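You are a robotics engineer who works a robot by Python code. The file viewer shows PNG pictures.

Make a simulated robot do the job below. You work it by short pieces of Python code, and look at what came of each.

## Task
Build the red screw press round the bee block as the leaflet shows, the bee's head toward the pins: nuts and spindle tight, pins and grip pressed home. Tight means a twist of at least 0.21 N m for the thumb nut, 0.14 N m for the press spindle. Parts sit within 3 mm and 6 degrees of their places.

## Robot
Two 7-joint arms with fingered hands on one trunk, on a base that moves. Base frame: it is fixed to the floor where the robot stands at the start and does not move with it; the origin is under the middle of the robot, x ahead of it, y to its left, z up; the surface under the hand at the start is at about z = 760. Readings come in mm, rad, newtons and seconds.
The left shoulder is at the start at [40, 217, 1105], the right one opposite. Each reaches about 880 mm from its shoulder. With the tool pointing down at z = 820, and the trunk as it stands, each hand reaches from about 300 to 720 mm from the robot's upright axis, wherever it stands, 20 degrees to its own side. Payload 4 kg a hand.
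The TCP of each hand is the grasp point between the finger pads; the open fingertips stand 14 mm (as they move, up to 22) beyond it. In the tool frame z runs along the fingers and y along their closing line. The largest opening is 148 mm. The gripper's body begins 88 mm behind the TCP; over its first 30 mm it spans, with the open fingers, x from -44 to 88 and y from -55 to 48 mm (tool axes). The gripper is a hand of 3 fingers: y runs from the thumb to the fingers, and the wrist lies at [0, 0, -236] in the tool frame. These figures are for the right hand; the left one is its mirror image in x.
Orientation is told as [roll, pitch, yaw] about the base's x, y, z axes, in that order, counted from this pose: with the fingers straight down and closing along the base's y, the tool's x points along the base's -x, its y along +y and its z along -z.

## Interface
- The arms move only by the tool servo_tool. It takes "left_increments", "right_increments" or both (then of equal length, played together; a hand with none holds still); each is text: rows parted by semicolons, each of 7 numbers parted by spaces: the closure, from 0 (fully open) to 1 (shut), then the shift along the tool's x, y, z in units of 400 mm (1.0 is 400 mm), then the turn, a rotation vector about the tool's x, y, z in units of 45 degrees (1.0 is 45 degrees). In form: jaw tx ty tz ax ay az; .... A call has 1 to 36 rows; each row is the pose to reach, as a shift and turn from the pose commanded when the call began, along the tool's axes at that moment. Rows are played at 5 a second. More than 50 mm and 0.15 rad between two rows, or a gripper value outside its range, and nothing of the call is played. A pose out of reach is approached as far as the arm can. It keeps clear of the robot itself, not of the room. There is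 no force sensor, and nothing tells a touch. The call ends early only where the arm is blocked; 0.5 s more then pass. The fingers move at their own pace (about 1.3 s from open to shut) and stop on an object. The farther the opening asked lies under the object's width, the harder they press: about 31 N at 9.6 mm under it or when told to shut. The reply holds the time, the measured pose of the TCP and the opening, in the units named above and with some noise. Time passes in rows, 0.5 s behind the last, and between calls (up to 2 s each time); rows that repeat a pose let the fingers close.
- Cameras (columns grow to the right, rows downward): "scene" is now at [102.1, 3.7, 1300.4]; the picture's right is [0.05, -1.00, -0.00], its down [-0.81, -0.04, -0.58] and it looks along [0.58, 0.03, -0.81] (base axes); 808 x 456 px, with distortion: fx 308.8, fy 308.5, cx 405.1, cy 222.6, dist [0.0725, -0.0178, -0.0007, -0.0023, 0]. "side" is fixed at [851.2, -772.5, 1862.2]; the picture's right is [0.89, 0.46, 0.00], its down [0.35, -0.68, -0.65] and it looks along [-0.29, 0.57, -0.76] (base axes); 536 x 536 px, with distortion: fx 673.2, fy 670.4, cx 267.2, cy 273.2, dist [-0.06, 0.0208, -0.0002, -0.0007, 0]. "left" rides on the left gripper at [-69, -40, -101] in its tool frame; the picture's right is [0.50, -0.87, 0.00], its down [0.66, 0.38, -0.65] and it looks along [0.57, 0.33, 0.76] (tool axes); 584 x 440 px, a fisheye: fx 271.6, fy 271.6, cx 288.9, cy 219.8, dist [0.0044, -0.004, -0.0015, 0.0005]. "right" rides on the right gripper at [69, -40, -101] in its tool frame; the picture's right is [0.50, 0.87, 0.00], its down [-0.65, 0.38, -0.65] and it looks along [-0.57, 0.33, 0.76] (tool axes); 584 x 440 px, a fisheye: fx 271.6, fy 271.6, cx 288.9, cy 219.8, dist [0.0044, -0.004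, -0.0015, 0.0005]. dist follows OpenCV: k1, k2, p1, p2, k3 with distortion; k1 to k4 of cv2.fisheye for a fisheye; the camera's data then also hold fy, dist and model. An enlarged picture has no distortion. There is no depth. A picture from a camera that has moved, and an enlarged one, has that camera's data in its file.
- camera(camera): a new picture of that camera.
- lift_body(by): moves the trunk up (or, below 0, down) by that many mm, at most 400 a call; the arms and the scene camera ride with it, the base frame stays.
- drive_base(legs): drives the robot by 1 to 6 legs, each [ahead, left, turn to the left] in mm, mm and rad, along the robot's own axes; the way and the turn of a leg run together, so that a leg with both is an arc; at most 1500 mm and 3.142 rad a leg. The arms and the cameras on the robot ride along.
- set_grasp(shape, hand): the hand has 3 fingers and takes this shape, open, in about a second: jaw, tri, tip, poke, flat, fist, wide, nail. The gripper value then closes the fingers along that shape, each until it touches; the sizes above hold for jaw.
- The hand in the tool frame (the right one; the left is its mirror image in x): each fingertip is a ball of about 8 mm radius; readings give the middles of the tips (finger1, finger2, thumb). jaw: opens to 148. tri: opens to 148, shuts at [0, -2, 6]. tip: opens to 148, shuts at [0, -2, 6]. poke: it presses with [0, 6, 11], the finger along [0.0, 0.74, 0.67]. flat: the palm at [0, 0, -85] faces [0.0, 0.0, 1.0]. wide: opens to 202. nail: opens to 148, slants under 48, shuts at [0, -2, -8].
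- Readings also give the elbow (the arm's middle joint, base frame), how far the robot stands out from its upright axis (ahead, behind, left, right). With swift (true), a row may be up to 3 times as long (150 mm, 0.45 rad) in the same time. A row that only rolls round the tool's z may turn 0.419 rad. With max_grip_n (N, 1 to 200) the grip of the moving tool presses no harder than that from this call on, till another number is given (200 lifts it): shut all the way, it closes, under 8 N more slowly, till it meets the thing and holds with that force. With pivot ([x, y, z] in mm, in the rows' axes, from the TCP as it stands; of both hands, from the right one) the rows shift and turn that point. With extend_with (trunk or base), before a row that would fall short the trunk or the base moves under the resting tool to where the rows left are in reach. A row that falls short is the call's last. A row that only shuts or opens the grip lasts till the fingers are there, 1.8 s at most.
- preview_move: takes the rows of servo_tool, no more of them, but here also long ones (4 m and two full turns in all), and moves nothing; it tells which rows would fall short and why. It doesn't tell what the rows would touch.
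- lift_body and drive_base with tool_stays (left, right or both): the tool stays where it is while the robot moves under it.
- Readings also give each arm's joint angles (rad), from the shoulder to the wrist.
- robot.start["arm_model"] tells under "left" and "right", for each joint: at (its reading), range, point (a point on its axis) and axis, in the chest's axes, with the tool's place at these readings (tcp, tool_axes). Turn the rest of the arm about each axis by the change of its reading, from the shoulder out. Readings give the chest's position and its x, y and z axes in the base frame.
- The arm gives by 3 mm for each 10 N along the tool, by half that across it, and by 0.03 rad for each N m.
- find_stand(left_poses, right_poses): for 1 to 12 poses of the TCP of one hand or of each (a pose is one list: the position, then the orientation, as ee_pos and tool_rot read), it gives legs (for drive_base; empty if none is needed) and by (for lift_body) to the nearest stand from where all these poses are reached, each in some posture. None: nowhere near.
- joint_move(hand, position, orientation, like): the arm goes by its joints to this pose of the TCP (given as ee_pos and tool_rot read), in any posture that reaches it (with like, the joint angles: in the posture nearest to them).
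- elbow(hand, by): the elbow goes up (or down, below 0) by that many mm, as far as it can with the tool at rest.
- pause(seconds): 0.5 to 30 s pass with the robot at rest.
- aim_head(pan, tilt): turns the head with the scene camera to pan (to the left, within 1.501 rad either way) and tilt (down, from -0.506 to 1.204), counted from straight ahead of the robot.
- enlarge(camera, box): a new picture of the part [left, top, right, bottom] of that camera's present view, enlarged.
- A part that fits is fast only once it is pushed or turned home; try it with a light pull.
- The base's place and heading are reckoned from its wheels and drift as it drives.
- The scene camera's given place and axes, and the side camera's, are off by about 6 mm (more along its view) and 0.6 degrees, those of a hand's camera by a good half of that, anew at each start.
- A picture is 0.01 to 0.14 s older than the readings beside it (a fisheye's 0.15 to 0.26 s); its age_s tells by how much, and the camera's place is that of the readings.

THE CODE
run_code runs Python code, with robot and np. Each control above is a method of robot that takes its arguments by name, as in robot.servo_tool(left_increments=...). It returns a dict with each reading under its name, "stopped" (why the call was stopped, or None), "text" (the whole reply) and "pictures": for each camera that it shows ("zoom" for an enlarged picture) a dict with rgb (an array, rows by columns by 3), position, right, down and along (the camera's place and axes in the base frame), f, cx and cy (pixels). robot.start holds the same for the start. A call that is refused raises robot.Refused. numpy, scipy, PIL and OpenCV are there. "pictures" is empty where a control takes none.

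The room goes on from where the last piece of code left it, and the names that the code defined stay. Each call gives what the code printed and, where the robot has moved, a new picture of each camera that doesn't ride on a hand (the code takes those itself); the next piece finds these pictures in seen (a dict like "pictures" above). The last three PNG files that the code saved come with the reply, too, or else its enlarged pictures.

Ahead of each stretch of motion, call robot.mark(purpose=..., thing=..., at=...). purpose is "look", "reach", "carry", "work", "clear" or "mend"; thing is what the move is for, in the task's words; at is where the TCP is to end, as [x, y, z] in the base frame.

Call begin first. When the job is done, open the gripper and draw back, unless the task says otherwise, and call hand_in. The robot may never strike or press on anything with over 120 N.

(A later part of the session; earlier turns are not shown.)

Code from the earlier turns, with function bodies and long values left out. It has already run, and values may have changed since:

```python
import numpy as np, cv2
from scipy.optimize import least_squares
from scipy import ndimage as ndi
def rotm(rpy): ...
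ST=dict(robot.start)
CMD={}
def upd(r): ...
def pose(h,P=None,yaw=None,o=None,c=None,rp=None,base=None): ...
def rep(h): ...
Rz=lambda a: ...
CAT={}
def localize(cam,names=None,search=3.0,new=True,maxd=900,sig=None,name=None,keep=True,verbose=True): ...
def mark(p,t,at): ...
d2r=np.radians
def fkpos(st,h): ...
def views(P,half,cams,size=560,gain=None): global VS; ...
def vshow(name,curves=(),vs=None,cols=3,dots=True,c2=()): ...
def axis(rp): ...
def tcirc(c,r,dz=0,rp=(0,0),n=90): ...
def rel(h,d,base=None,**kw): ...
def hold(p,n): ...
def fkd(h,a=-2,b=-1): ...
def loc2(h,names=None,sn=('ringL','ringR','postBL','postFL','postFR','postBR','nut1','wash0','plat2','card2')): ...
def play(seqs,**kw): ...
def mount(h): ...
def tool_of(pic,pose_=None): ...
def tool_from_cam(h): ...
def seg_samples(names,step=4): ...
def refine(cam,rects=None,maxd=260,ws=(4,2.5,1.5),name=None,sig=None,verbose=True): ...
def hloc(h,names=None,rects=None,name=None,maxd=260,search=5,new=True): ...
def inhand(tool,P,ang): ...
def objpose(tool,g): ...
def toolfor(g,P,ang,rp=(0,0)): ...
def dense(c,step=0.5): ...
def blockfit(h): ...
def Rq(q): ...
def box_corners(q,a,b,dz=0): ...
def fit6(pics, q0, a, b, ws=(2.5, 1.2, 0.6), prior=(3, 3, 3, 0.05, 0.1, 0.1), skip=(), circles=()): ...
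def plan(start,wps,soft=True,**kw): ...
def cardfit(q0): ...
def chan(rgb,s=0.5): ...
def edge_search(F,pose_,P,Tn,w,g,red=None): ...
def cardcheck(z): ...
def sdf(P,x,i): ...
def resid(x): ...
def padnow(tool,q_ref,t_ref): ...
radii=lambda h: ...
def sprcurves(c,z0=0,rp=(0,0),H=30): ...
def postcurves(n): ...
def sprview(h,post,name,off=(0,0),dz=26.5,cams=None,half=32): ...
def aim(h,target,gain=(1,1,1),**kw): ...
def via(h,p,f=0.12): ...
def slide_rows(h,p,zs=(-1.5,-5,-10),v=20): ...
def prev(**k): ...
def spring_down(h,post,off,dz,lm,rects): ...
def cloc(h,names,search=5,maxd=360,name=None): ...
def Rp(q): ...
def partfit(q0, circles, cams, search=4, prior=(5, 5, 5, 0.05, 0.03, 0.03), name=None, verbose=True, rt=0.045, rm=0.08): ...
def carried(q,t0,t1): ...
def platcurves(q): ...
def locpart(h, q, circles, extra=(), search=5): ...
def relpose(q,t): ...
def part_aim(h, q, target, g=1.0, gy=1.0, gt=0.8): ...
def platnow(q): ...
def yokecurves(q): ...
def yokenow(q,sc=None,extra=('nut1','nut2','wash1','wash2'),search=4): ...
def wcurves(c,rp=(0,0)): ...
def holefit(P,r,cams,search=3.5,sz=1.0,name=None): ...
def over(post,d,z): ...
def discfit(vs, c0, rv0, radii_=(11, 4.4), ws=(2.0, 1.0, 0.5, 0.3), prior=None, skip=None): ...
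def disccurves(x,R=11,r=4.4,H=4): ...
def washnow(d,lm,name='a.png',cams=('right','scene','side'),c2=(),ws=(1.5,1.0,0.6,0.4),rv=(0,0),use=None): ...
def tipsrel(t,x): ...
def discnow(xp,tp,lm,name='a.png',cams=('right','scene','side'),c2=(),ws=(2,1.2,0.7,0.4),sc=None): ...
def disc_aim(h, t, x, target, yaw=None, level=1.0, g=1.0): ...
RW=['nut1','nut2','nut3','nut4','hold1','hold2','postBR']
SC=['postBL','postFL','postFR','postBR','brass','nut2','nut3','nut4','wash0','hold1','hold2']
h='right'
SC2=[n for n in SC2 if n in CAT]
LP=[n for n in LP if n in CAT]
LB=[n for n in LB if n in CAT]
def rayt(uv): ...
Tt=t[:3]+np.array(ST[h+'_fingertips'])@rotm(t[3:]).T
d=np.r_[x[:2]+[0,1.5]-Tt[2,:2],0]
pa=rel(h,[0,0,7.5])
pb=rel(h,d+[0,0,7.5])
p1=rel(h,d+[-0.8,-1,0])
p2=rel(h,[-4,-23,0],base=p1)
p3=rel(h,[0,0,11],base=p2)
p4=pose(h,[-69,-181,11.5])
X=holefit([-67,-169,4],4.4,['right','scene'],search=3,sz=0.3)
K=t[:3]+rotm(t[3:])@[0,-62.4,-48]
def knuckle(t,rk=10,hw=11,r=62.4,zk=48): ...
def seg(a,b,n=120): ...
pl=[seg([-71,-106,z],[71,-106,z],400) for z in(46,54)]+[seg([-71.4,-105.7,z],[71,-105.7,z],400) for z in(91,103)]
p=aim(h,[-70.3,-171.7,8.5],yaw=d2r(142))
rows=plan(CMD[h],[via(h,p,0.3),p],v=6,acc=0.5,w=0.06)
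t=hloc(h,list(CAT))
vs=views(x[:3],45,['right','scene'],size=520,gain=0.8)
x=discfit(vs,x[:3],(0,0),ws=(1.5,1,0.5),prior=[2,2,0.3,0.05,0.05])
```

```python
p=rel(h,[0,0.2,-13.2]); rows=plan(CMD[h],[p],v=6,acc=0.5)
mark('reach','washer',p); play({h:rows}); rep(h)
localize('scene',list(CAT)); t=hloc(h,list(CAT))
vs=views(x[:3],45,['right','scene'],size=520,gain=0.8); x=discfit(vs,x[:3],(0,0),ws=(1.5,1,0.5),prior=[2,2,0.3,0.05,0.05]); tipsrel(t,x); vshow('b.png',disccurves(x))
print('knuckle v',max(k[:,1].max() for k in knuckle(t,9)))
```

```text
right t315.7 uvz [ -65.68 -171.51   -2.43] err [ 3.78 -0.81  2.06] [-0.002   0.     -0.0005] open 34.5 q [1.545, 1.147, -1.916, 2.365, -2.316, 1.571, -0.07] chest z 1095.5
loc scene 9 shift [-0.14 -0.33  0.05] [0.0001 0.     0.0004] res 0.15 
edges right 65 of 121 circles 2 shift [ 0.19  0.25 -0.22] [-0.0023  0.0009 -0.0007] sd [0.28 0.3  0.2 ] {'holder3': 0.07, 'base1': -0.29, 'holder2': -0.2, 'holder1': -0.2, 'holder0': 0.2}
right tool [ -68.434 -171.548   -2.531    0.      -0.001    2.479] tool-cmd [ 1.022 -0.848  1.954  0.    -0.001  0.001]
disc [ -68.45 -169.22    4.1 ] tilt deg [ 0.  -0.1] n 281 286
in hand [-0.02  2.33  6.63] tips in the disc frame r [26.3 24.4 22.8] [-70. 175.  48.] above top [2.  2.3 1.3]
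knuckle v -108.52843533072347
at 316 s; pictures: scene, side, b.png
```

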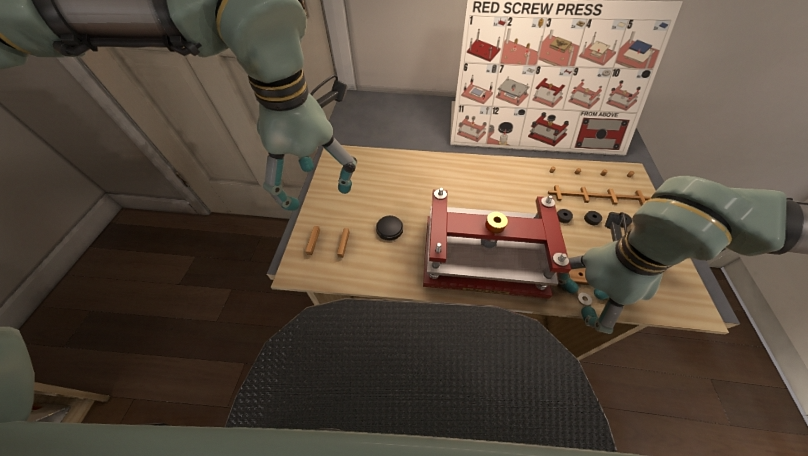

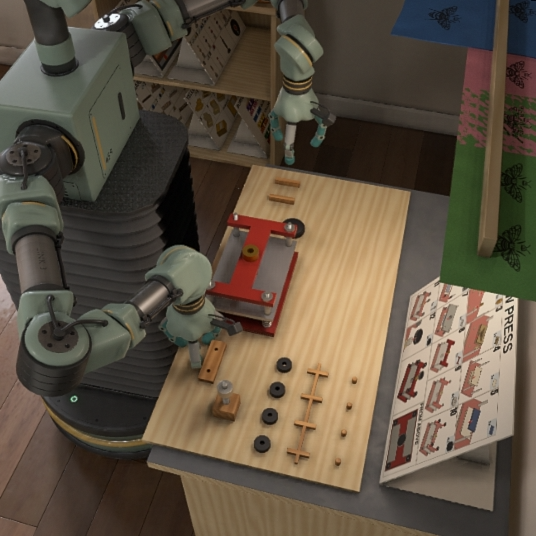

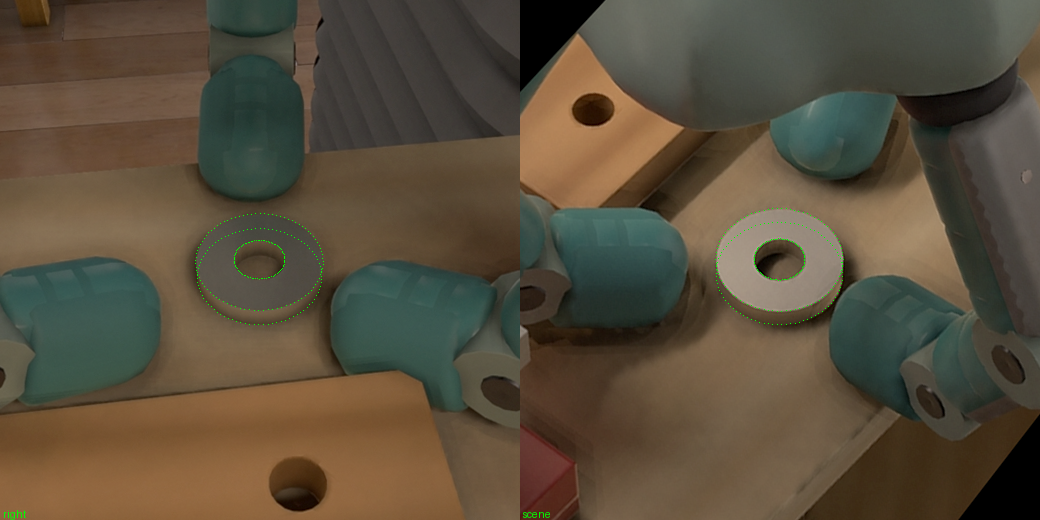

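```python
pc=pose(h,c=1); mark('reach','washer',pc); play({h:[pc]},max_grip_n=5); print(radii(h),ST[h+'_grip_width'])
assert 12<ST[h+'_grip_width']<21
rows=[rel(h,[-0.05*z,-0.12*z,z]) for z in (3,7,13,20,26,30)]
mark('carry','washer',rows[-1]); play({h:rows}); rep(h); print(radii(h))
t,x=discnow(x,t,list(CAT),cams=('right','scene'),sc=list(CAT),ws=(3,2,1.2,0.7,0.4))
```

```text
[16.4, 16.7, 17.7] 20.9
right t318.2 uvz [ -69.69 -174.16   25.77] err [1.27 0.14 0.26] [ 0.      0.     -0.0025] open 17.1 q [1.611, 1.175, -1.887, 2.402, -2.264, 1.637, -0.106] chest z 1095.7
[14.5, 16.5, 17.2]
right circles ['hold1', 'hold2'] tool [ -70.871 -173.836   24.415   -0.003   -0.002    2.479] tool-cmd [ 0.084  0.463 -1.1   -0.003 -0.002  0.   ]
expected [ -70.9  -171.53   31.05] [ 0.2 -0.1]
disc [ -68.89 -172.25   29.78] tilt deg [-1.2  1.3] n 143 187
in hand [1.98 1.58 5.37] tips in the disc frame r [15.4 18.5 14.6] [ -76. -180.   52.] above top [3.2 3.7 2.9]
at 318 s; pictures: scene, side, a.png
```

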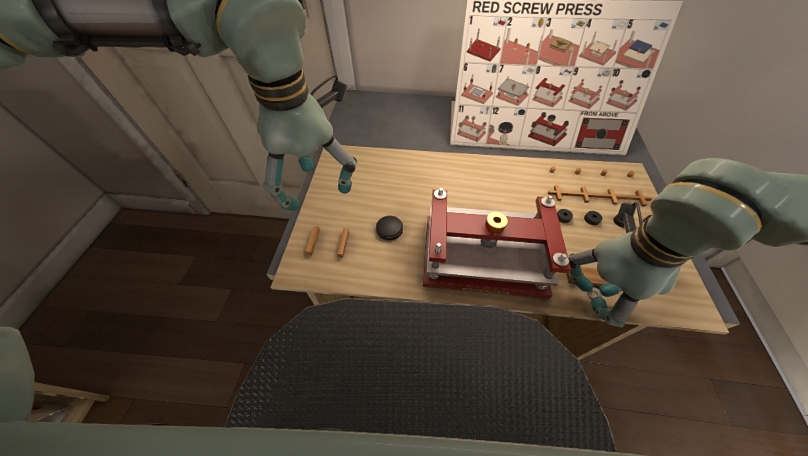

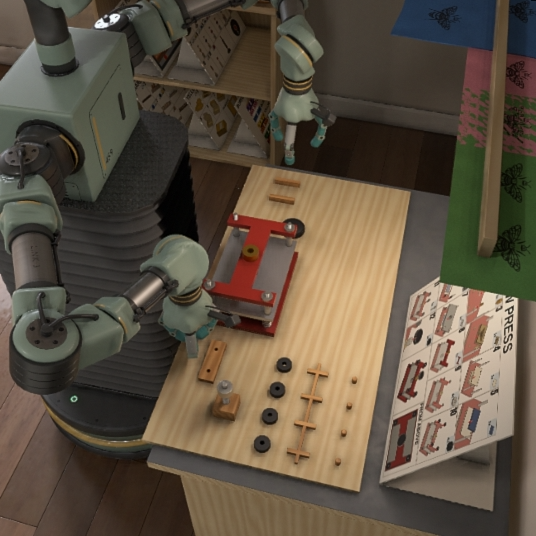

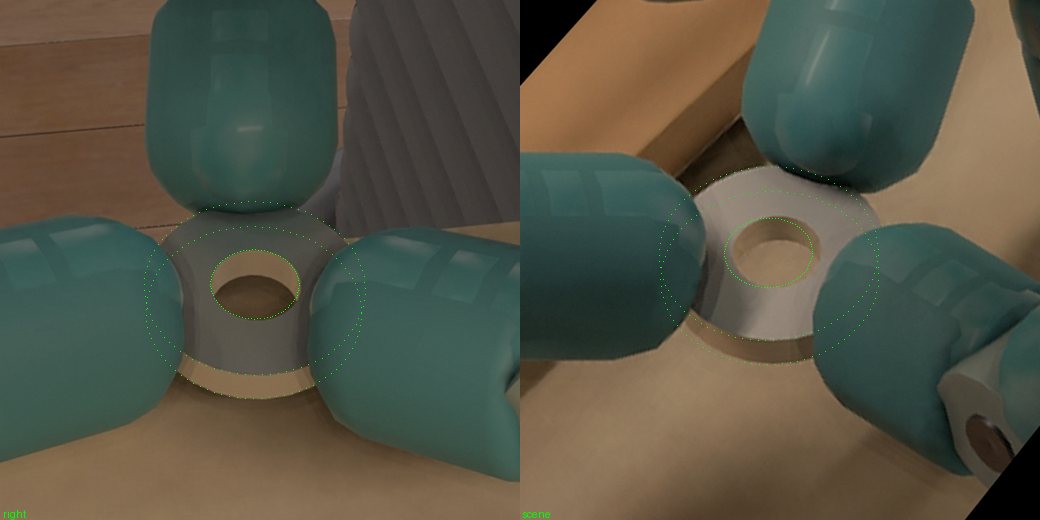

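```python
PFL=CAT['postFL']['P']
x0=x.copy(); x0[2]=t[2]+4.9
pA=disc_aim(h,t,x0,[PFL[0],PFL[1],128.5],yaw=d2r(188),level=0.5)
p1=pose(h,[-66,-180,137],d2r(144)); p2=pA.copy(); p2[:3]=[-52,45,137]; p2[5]=d2r(180)
rows=plan(CMD[h],[p1,p2,pA],v=22,acc=0.2,w=0.08,rnd=28); prev(right=rows)
mark('carry','washer',pA); play({h:rows}); rep(h); print(radii(h))
LF=[n for n in CAT if n!='postFL']
t,x=discnow(x0,t,LF,c2=postcurves('postFL'),sc=LF)
```

```text
rows {'right': 23} ok
right t323.1 uvz [-54.95  88.71 125.77] err [ 2.38 -0.38  1.11] [-0.0018  0.0022 -0.0011] open 17.0 q [1.77, 0.344, -1.665, 2.185, -1.967, 1.714, -0.363] chest z 1097.2
[14.5, 15.7, 17.2]
right circles ['postBL', 'postBR', 'brass'] tool [-56.154  88.228 124.787  -0.017   0.001   3.277] tool-cmd [ 1.175 -0.861  0.125 -0.002 -0.002 -0.004]
expected [-55.91  90.68 129.72] [-0.9  0. ]
disc [-56.15  91.05 129.71] tilt deg [-2.8 -1.1] n 207 218
in hand [0.01 2.82 4.92] tips in the disc frame r [15.9 17.7 14.1] [ -31. -135.   97.] above top [3.1 4.3 3.9]
at 323 s; pictures: scene, side, a.png
```

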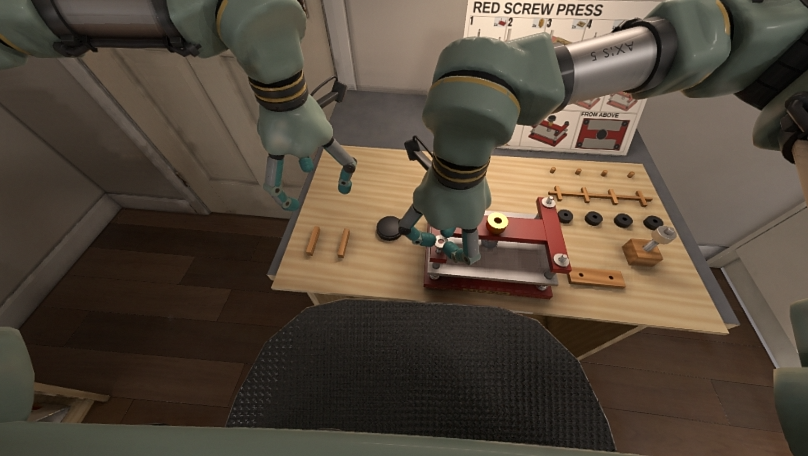

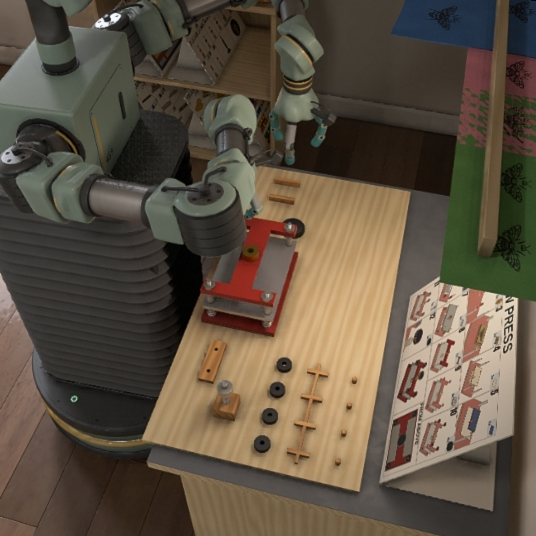

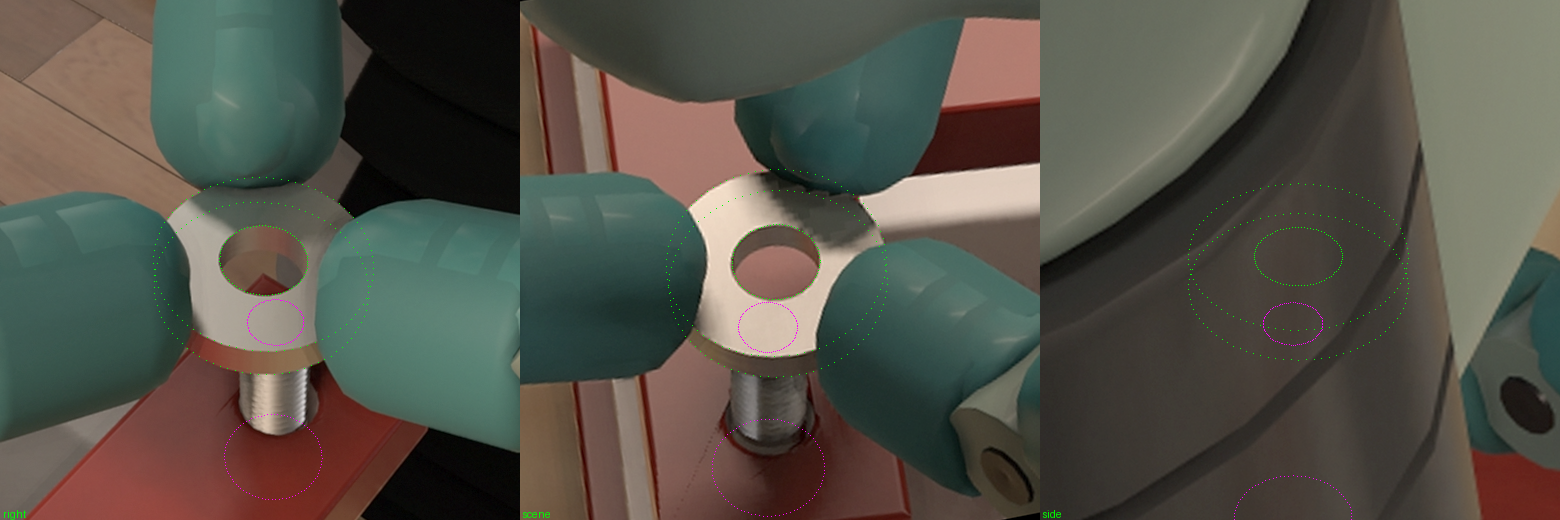

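```python
p=disc_aim(h,t,x,[PFL[0],PFL[1],124.6],level=0.6); print(p-CMD[h])
rows=plan(CMD[h],[p],v=4,acc=0.5); mark('carry','washer',p); play({h:rows}); rep(h)
t,x=discnow(x,t,LF,c2=postcurves('postFL'),sc=LF,cams=('right','scene'))
```

```text
[-0.9209  1.0985 -5.1929 -0.0311 -0.0069  0.      0.    ]
right t324.6 uvz [-56.52  91.64 118.67] err [ 1.73  1.45 -0.79] [ 0.0023 -0.0029 -0.0021] open 17.0 q [1.745, 0.36, -1.66, 2.19, -1.972, 1.691, -0.36] chest z 1097.2
right circles ['postBL', 'postBR', 'brass'] tool [-57.821  89.855 118.984  -0.043  -0.008   3.28 ] tool-cmd [ 0.429 -0.333 -0.485  0.003 -0.003 -0.001]
expected [-57.76  92.56 123.98] [-1.4 -0.4]
disc [-57.73  92.38 123.97] tilt deg [-1.1  0.1] n 199 202
in hand [0.09 2.52 4.99] tips in the disc frame r [15.8 17.6 14.3] [ -30. -136.   98.] above top [3.3 4.3 3.8]
at 325 s; pictures: scene, side, a.png
```

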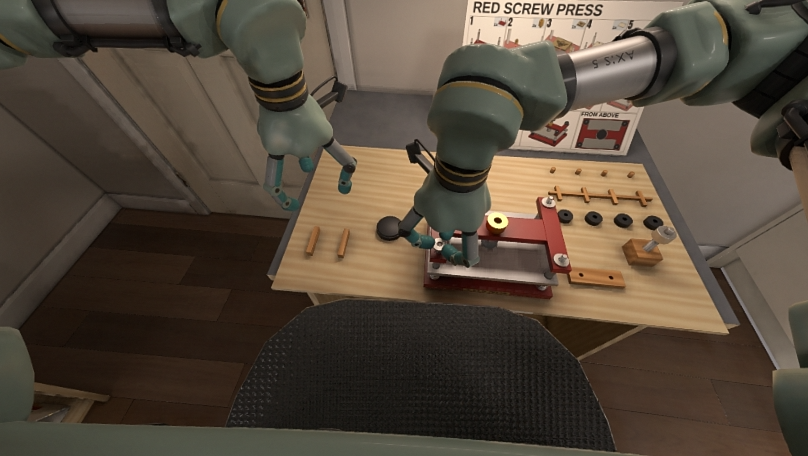

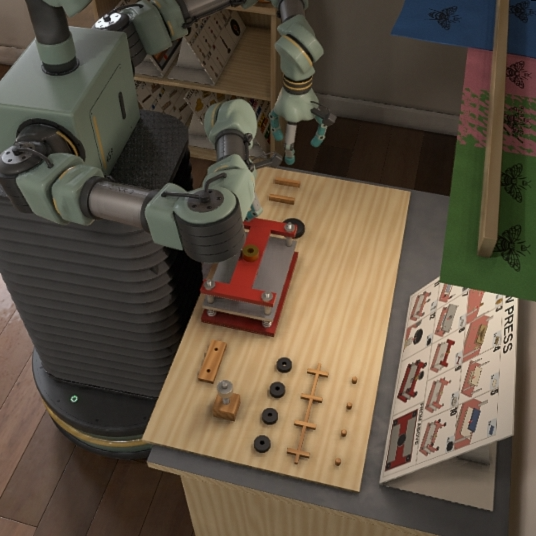

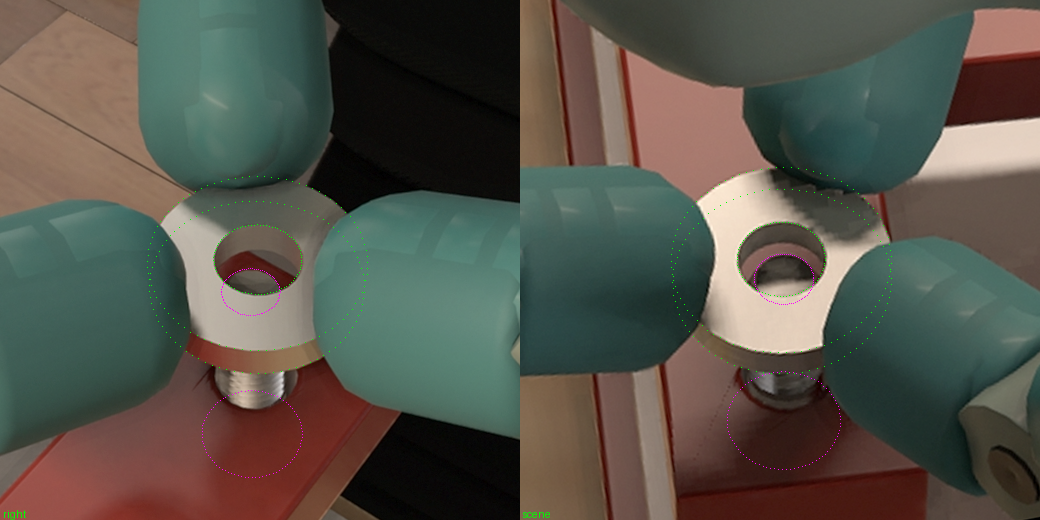

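```python
d=np.r_[PFL[:2]-x[:2],0]*0.8
rows=[rel(h,d*0.8+[0,0,-0.4]),rel(h,d+[0,0,-1.5]),rel(h,d+[0,0,-3.5]),rel(h,d+[0,0,-6.5]),rel(h,d+[0,0,-10]),rel(h,d+[0,0,-13]),rel(h,d+[0,0,-14.6])]
mark('carry','washer',rows[-1]); play({h:rows}); rep(h); print(radii(h))
t,x=discnow(x,t,LF,c2=postcurves('postFL'),sc=LF,cams=('right','scene'))
```

```text
right t326.4 uvz [-56.71  89.53 105.17] err [ 0.97 -0.36  0.31] [ 0.0023 -0.0029 -0.0021] open 16.8 q [1.721, 0.36, -1.682, 2.196, -2.004, 1.676, -0.346] chest z 1097.2
[14.2, 14.9, 16.8]
right circles ['postBL', 'postBR', 'brass'] tool [-57.97   88.989 105.671  -0.043  -0.008   3.279] tool-cmd [-0.293 -0.897  0.802  0.004 -0.004 -0.002]
expected [-57.87  91.52 110.66] [-1.2  0.1]
disc [-57.89  91.48 109.93] tilt deg [2.2 0.1] n 160 186
in hand [0.08 2.49 4.26] tips in the disc frame r [15.1 16.5 14.1] [ -25. -138.   99.] above top [3.4 4.2 4.6]
at 326 s; pictures: scene, side, a.png
```

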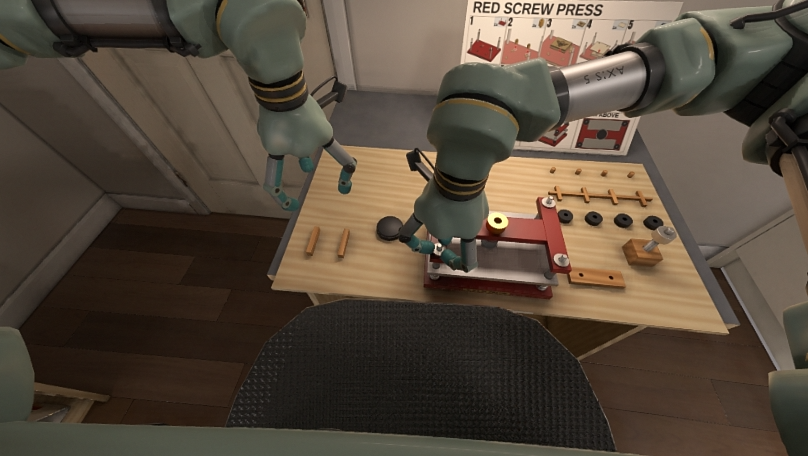

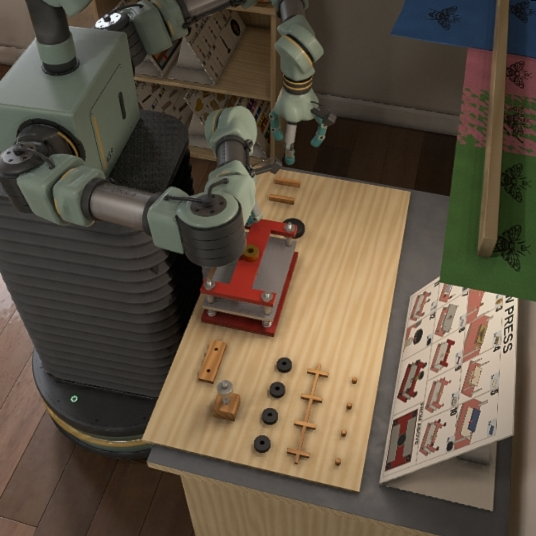

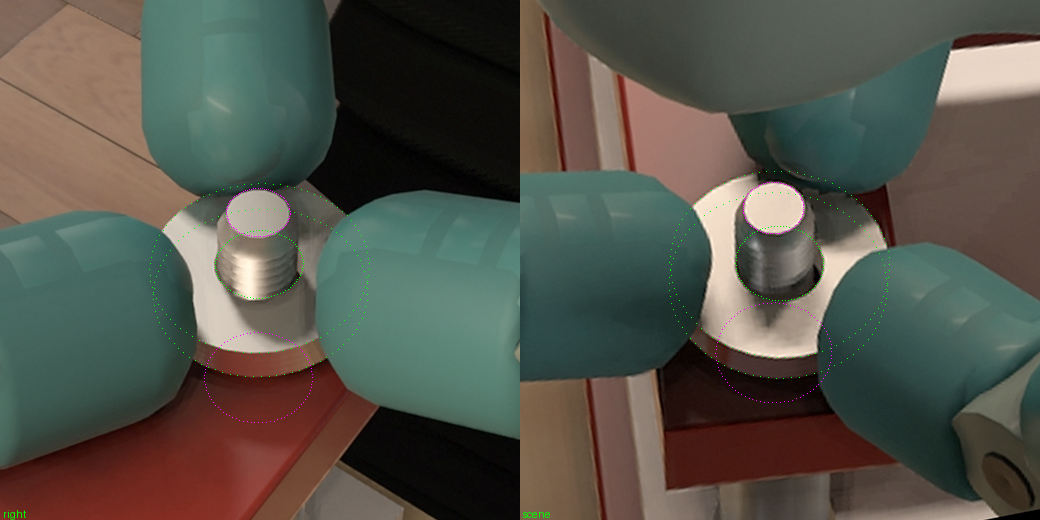

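```python
print({n:CAT[n] for n in CAT if n.startswith('nut')})
po=pose(h,o=40); up=pose(h,[-50,78,143],rp=(0,0),o=44); v1=rel(h,[0,0,26],base=po)
rows=plan(po,[v1,up],v=30,rnd=10); prev(right=[po]+rows)
mark('clear','washer',up); play({h:[po]}); play({h:rows}); rep(h)
localize('scene',list(CAT))
views(PFL+[0,0,-10],25,['scene','right'],size=400,gain=0.8); vshow('b.png',disccurves(np.r_[PFL[:2],107,0,0]))
```

```text
{'nut1': {'P': array([ 109.9848, -169.9645,   12.0239]), 'r': 4.27, 'pol': 1}, 'nut2': {'P': array([ 109.986 , -225.9413,   12.0183]), 'r': 4.27, 'pol': 1}, 'nut3': {'P': array([ 109.9919, -281.9259,   12.0141]), 'r': 4.27, 'pol': 1}, 'nut4': {'P': array([ 109.9745, -337.9144,   12.0195]), 'r': 4.27, 'pol': 1}}
rows {'right': 6} ok
right t329.1 uvz [-47.14  79.07 141.57] err [ 2.86  1.07 -1.43] [ 0.002  -0.002  -0.0011] open 46.6 q [1.813, 0.368, -1.66, 2.162, -1.922, 1.742, -0.426] chest z 1097.2
loc scene 10 shift [-0.23 -0.3  -0.03] [-0.      0.0001  0.0003] res 0.05
at 329 s; pictures: scene, side, b.png
```

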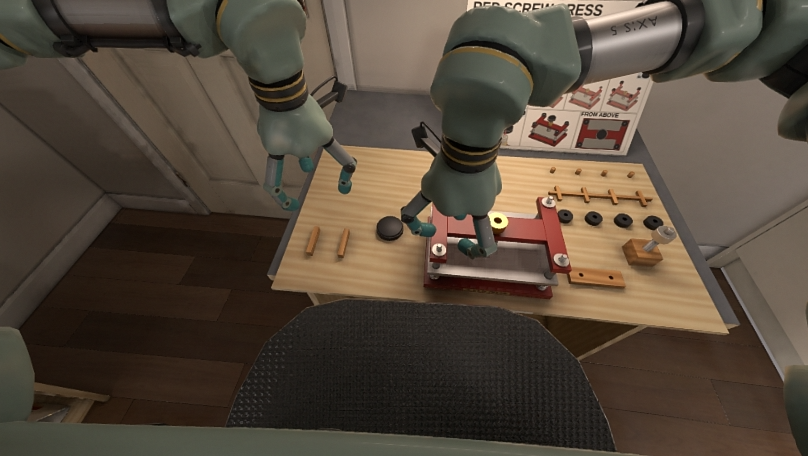

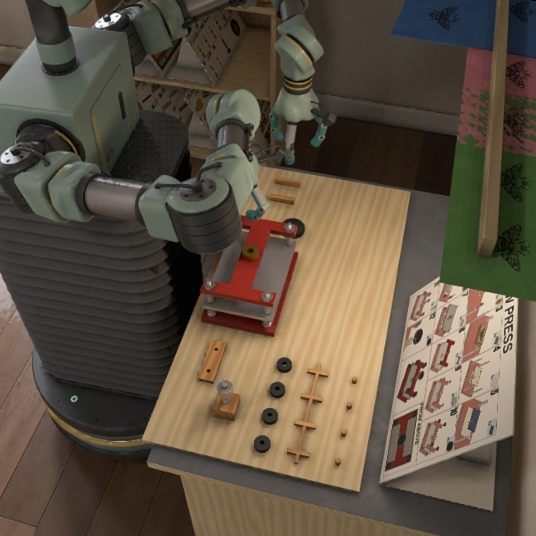

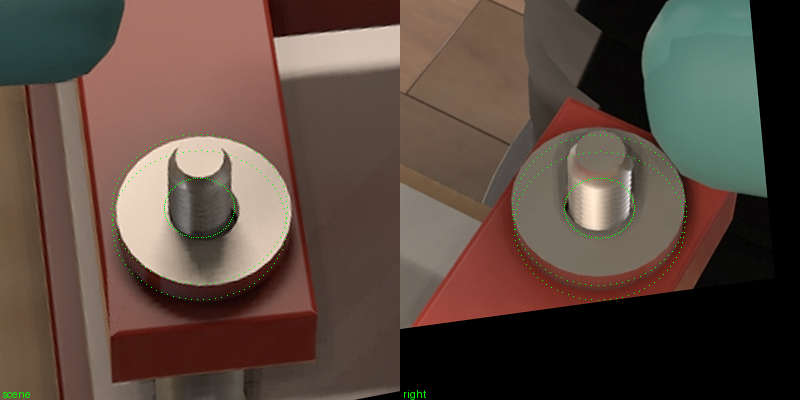

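```python
N1=CAT['nut1']['P'].copy()
mark('reach','thumb nut',[N1[0],N1[1],36])
upd(robot.set_grasp(shape='jaw',hand='right')); CMD[h][6]=0
pa=pose(h,[N1[0]+2,N1[1]-4,146],d2r(232),o=48); pb=pose(h,[N1[0],N1[1],36],d2r(240),o=46)
rows=plan(CMD[h],[pa,pb],v=42,rnd=28); prev(right=rows)
play({h:rows}); rep(h); print(ST[h+'_fingertips'])
localize('scene',list(CAT)); t=cloc(h,list(CAT))
views(N1,50,['right','scene','side'],size=520,gain=0.7); vshow('a.png',[tcirc(N1,15),tcirc(N1,4.27)])
```

```text
rows {'right': 14} ok
right t333.7 uvz [ 112.86 -171.83   34.47] err [ 2.87 -1.87 -1.53] [ 0.     -0.003   0.0033] open 45.4 q [1.738, 0.845, -2.007, 1.7, -1.93, 1.482, -2.183] chest z 1096.6
[[26.5, 13.9, 7.0], [-27.1, 14.9, 5.5], [-0.4, -31.4, 6.0]]
loc scene 10 shift [-0.19 -0.26 -0.08] [-0.     -0.      0.0003] res 0.04 
right circles ['nut1', 'hold1'] tool [ 111.326 -172.484   33.606    0.      -0.002    4.193] tool-cmd [ 1.341 -2.52  -2.394  0.    -0.002  0.004]
at 334 s; pictures: scene, side, a.png
```

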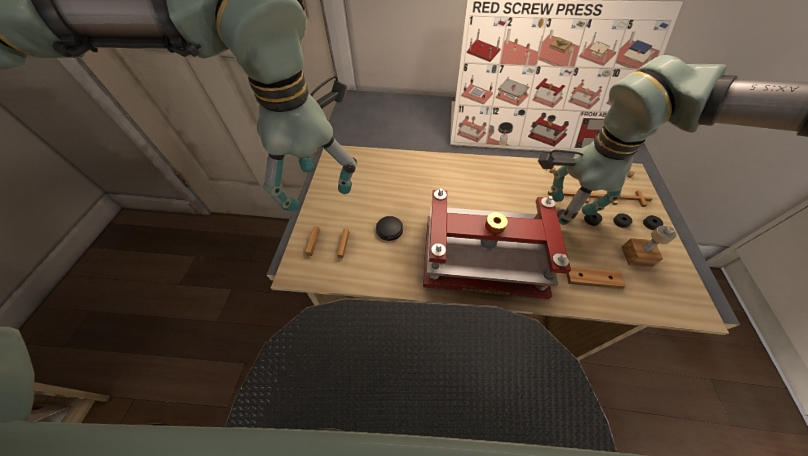

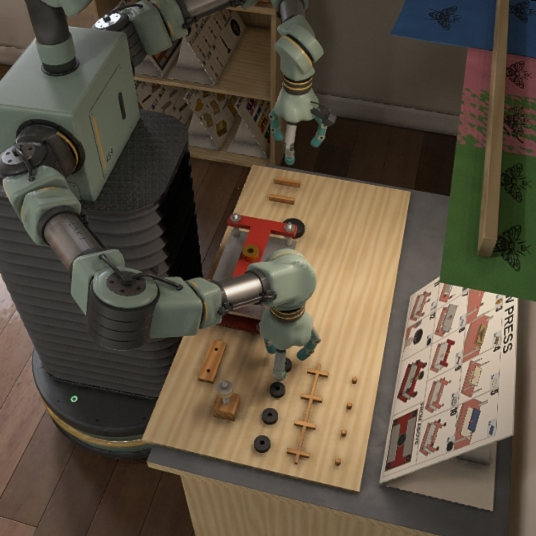

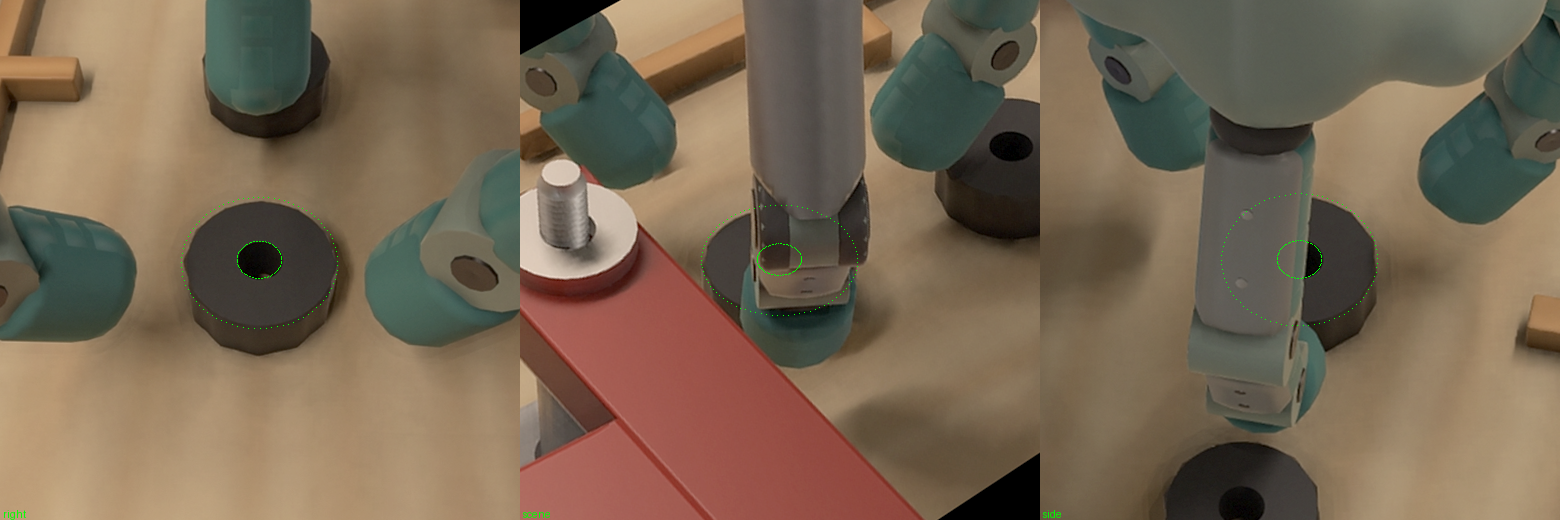

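```python
p=aim(h,[N1[0],N1[1],14.6]); rows=plan(CMD[h],[via(h,p,0.3),p],v=10,acc=0.4,rnd=4); prev(right=rows)
mark('reach','thumb nut',p); play({h:rows}); rep(h)
t=cloc(h,list(CAT)); print((t[:3]+np.array(ST[h+'_fingertips'])@rotm(t[3:]).T-N1).round(1))
```

```text
rows {'right': 6} ok
right t335.2 uvz [ 110.87 -168.9    17.27] err [ 2.23 -1.46  0.28] [ 0.     -0.003   0.0033] open 45.4 q [1.7, 0.836, -2.007, 1.696, -1.946, 1.449, -2.157] chest z 1096.6
right circles ['nut1', 'hold1', 'hold2'] tool [ 109.51  -168.797   16.559    0.002   -0.002    4.194] tool-cmd [ 0.866 -1.353 -0.436  0.002 -0.002  0.005]
[[ 24.7  17.3  -2.5]
 [ -1.  -29.8  -0.9]
 [-27.9  16.4  -1.5]]
at 335 s; pictures: scene, side, 4138_zoom.png, 4139_zoom.png, 4140_zoom.png
```

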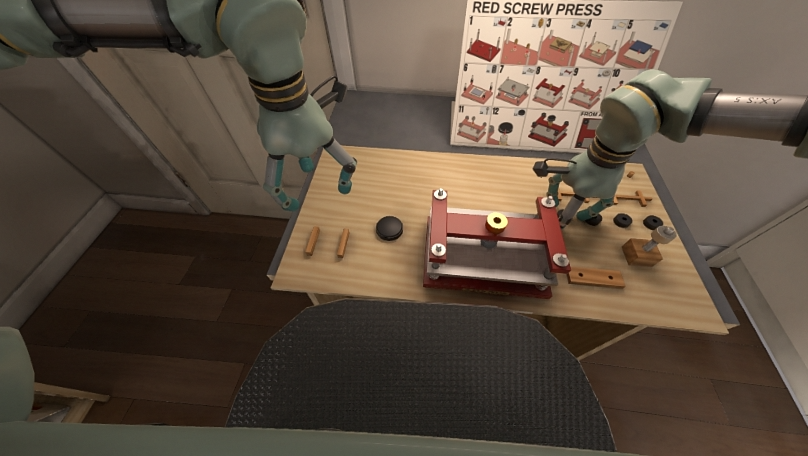

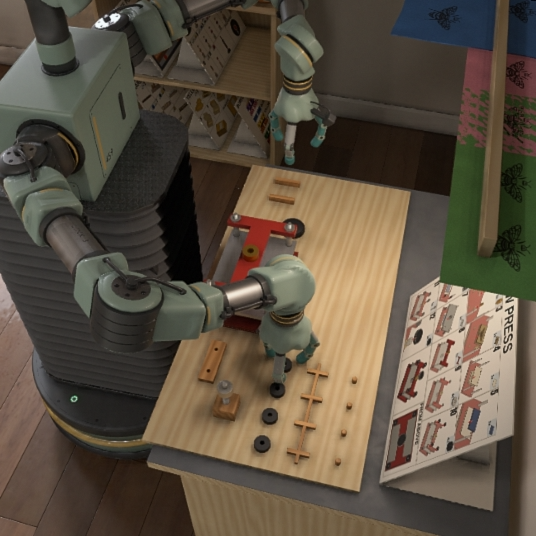

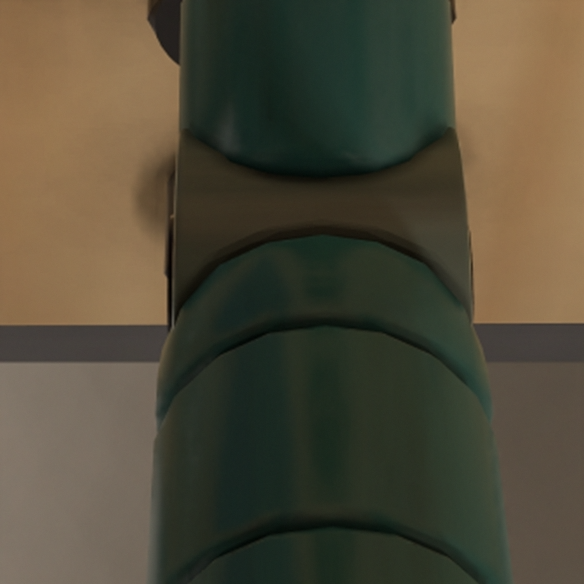

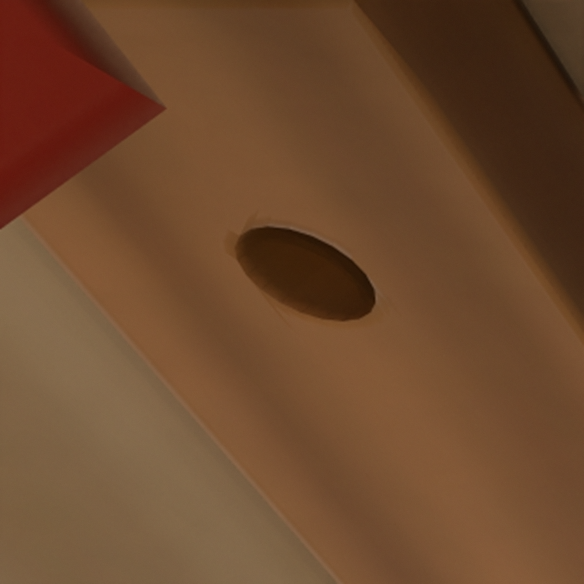

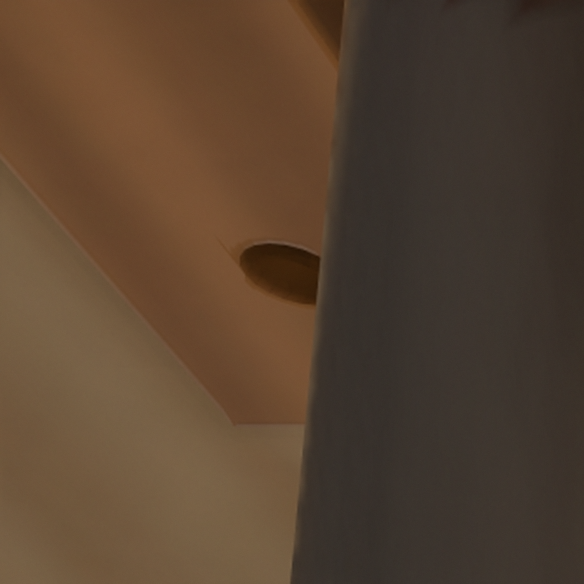

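```python
p=rel(h,[0.3,-0.8,-2.0]); pc=pose(h,c=1,base=p)
mark('reach','thumb nut',p); play({h:[p,pc]},max_grip_n=12); print(radii(h),ST[h+'_grip_width'])
assert 22<ST[h+'_grip_width']<32
t0=cloc(h,list(CAT))
CAT.pop('nut1')
for L in (SC,SC2,LP,LB,RW,LF): L[:]=[n for n in L if n in CAT]
p=rel(h,[0,0,30]); rows=plan(CMD[h],[p],v=14,acc=0.3,vend=0.3)
mark('carry','thumb nut',p); play({h:rows}); rep(h); print(radii(h))
def nutnow(xp,tp,lm,name='a.png',cams=('right','scene','side'),c2=(),ws=(2,1.2,0.7,0.4),sc=None,prior=(1.5,1.5,1.5,0.1,0.1),t=None,gain=0.55):
    t=cloc(h,lm) if t is None else t
    localize('scene',sc or lm,verbose=False)
    D=rotm(t[3:])@rotm(tp[3:]).T; X=t[:3]+D@(xp[:3]-tp[:3]); n=D@axis(xp[3:])[:,2]; ax=np.cross([0,0,1.],n); rv=ax/max(np.linalg.norm(ax),1e-9)*np.arccos(min(1,n[2]))
    print('expected',X.round(2),np.degrees(rv[:2]).round(1))
    vs=views(X,30,list(cams),size=520,gain=gain)
    x=discfit(vs,X,rv[:2],radii_=(14.7,4.27),ws=ws,prior=prior); vshow(name,disccurves(x,14.7,4.27,12),c2=c2); tipsrel(t,x); return t,x
t,x=nutnow(np.r_[N1,0,0],t0,list(CAT))
```

```text
[20.0, 20.5, 18.5] 25.4
right circles ['nut1', 'hold1', 'hold2'] tool [ 109.596 -170.258   14.7      0.004   -0.004    4.196] tool-cmd [ 0.652 -2.013 -0.294  0.004 -0.004  0.007]
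right t338.2 uvz [ 110.77 -168.88   44.37] err [ 1.83 -0.63 -0.62] [ 0.     -0.001   0.0033] open 25.3 q [1.759, 0.845, -2.004, 1.716, -1.927, 1.503, -2.183] chest z 1096.6
[19.5, 20.8, 18.5]
right circles ['hold1', 'hold2'] tool [ 109.859 -169.338   44.055    0.002   -0.       4.193] tool-cmd [ 0.915 -1.094 -0.94   0.002 -0.     0.004]
expected [ 110.25 -169.04   41.38] [ 0.2 -0. ]
disc [ 110.42 -168.77   42.35] tilt deg [2.5 1.5] n 157 218
in hand [ 0.56  0.56 -1.71] tips in the disc frame r [18.7 21.5 18.5] [ 31. -92. 152.] above top [-3.2 -2.6 -4.2]
at 338 s; pictures: scene, side, a.png
```

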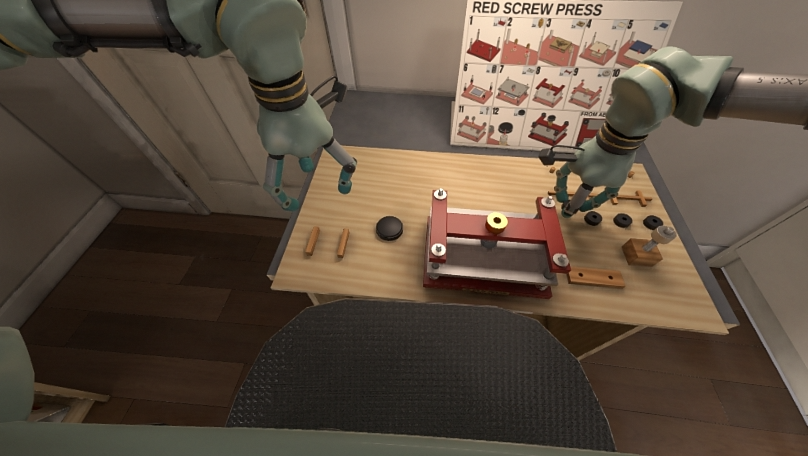

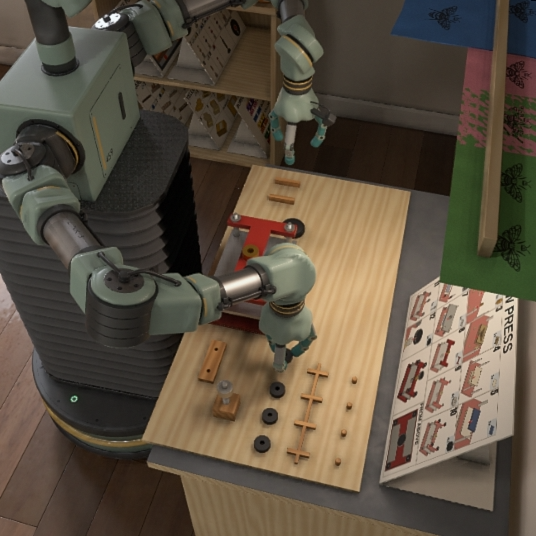

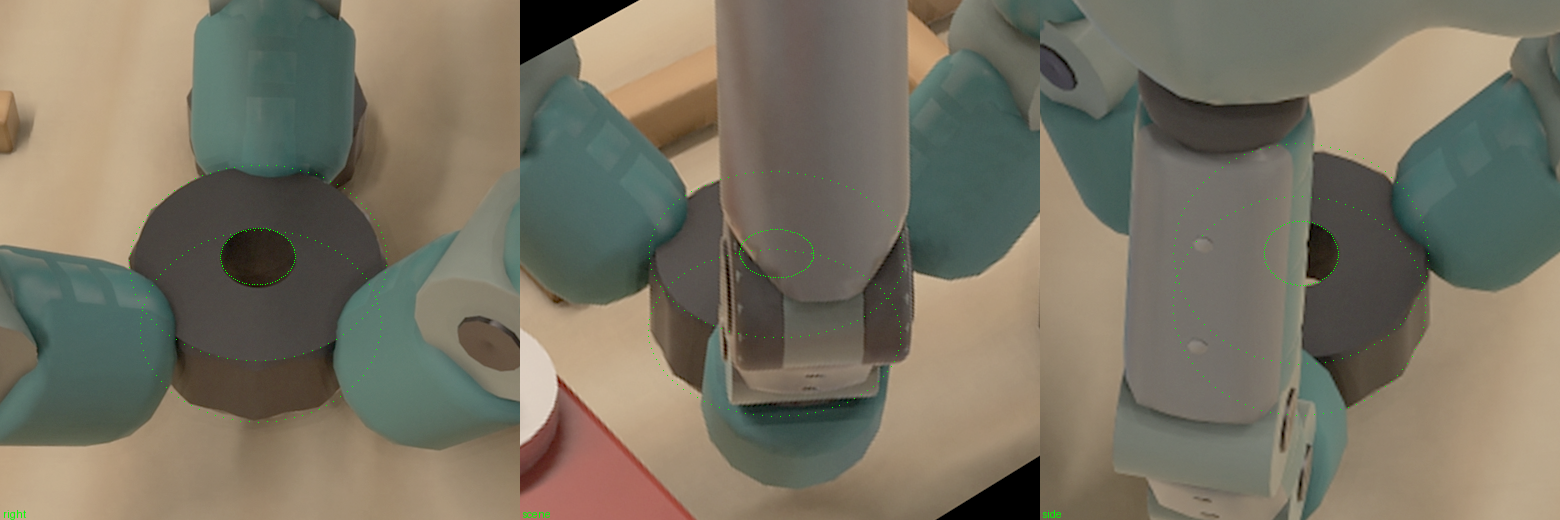

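```python
src='''
def polypts(R,H,rh,n=12,k=5):
    L=[];Tn=[];N=[];B=[]
    for i in range(n):
        a=R*np.array([np.cos(2*np.pi*i/n),np.sin(2*np.pi*i/n),0]); b=R*np.array([np.cos(2*np.pi*(i+1)/n),np.sin(2*np.pi*(i+1)/n),0]); tt=(b-a)/np.linalg.norm(b-a)
        for s in np.linspace(0.14,0.86,k):
            for z in (0,-H): L.append(a+(b-a)*s+[0,0,z]); Tn.append(tt); N.append((a+b)/np.linalg.norm(a+b)); B.append(z<0)
    if rh:
        for a in np.linspace(0,2*np.pi,36,endpoint=False): L.append([rh*np.cos(a),rh*np.sin(a),0]); Tn.append([-np.sin(a),np.cos(a),0]); N.append([0,0,1.]); B.append(False)
    return np.array(L),np.array(Tn),np.array(N),np.array(B)
def Rx6(x): return axis(x[3:5])@Rz(x[5])
def gonfit(vs,x0,R=15,H=12,rh=4.27,ws=(1.5,1.0,0.6,0.4),prior=(1.5,1.5,1.5,0.05,0.05,0.3),scan=True,verbose=True):
    # a 12-sided part: top centre, tilt, turn (modulo 30 degrees)
    L,Tl,Nl,B=polypts(R,H,rh); pr=np.array(prior,float); x0=np.array(x0,float)
    gs=[ndi.gaussian_filter(v.rgb.astype(np.float32),(1.2,1.2,0))*2.5 for v in vs]
    def grab(x,w):
        Rm=Rx6(x); P=x[:3]+L@Rm.T; data=[]
        for v,g in zip(vs,gs):
            ps=v.pose(); ppm=v.f/np.linalg.norm(x[:3]-ps[0]); e=ps[0]-P; e/=np.linalg.norm(e,axis=1)[:,None]
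            uvm,ok=edge_search(v,ps,P,Tl@Rm.T,w*ppm,g); ok&=~B|(np.sum(e*(Nl@Rm.T),1)>0.08)
            data.append((ps[0],v.ray(uvm[ok])[1],ok))
        return data
    def er(x,data):
        Rm=Rx6(x); P=x[:3]+L@Rm.T; Tn=Tl@Rm.T; out=[]
        for p,d,ok in data:
            n=np.cross(d,Tn[ok]); n/=np.linalg.norm(n,axis=1)[:,None]; out.append(np.sum((P[ok]-p)*n,1))
        return np.concatenate(out)
    def solve(x,ws):
        for w in ws:
            data=grab(x,w); fs=0.2*w
            o=least_squares(lambda y:np.r_[(lambda r:np.sign(r)*fs*np.sqrt(np.log1p((r/fs)**2))/0.25)(er(y,data)),((y-x0)/pr)[:5],(y[5]-x[5])/pr[5]],x); x=o.x
        r=er(x,data); return x,np.sum(np.exp(-0.5*(r/0.07)**2)),r,o
    x,s,r,o=solve(x0.copy(),ws)
    if scan:
        for dy in (7.5,15,-7.5):
            y=x.copy(); y[5]+=np.radians(dy); c=solve(y,ws[-2:]+ws[-1:])
            if c[1]>s: x,s,r,o=c
    x=x.copy(); x[5]=x[5]%(np.pi/6); sd=np.sqrt(np.diag(np.linalg.inv(o.jac.T@o.jac)))
    if verbose: print('gon',x[:3].round(2),'tilt',np.degrees(x[3:5]).round(1),'turn %.1f'%np.degrees(x[5]),'sd',sd[:3].round(2),np.degrees(sd[3:]).round(1),'n',(np.abs(r)<0.15).sum(),len(r))
    return x
def goncurves(x,R=15,H=12,rh=4.27):
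    L,Tl,Nl,B=polypts(R,H,rh,k=8); P=x[:3]+L@Rx6(x).T; return [P[~B],P[B][::2]]
def ride(xp,tp,t):
    D=rotm(t[3:6])@rotm(tp[3:6]).T; X=t[:3]+D@(xp[:3]-tp[:3]); n=D@axis(xp[3:5])[:,2]; ax=np.cross([0,0,1.],n); rv=ax/max(np.linalg.norm(ax),1e-9)*np.arccos(min(1,n[2]))
    return np.r_[X,rv[:2],(xp[5]+t[5]-tp[5])%(np.pi/6)]
def nutnow(xp,tp,lm,name='a.png',cams=('right','scene','side'),c2=(),t=None,gain=0.55,dims=(15,12,4.27),use=None,**kw):
    t=cloc(h,lm) if t is None else t
    localize('scene',lm,verbose=False); X=ride(xp,tp,t) if tp is not None else np.array(xp,float)
    print('expected',X[:3].round(2),np.degrees(X[3:]).round(1))
    vs=views(X[:3]-[0,0,4],30,list(cams),size=520,gain=gain)
    x=gonfit([vs[i] for i in (use or range(len(vs)))],X,*dims,**kw); vshow(name,goncurves(x,*dims),c2=c2); tipsrel(t,x[:5]); return t,x
'''
open('/workdir/runs/start0/tk15.py','w').write(src); exec(src)
t,x=nutnow(np.r_[N1,0,0,0],t0,list(CAT),name='b.png')
```

```text
right circles ['hold1', 'hold2'] tool [ 109.857 -169.344   44.05     0.002   -0.       4.193] tool-cmd [ 0.913 -1.099 -0.944  0.002 -0.     0.004]
expected [ 110.25 -169.04   41.38] [ 0.2 -0.  29.8]
gon [ 110.46 -168.76   42.35] tilt [1.4 1.1] turn 15.4 sd [0.05 0.05 0.07] [0.6 0.5 1.6] n 96 166
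in hand [ 0.61  0.58 -1.7 ] tips in the disc frame r [18.7 21.5 18.6] [ 31. -92. 152.] above top [-3.1 -3.  -4. ]
at 338 s; pictures: b.png
```

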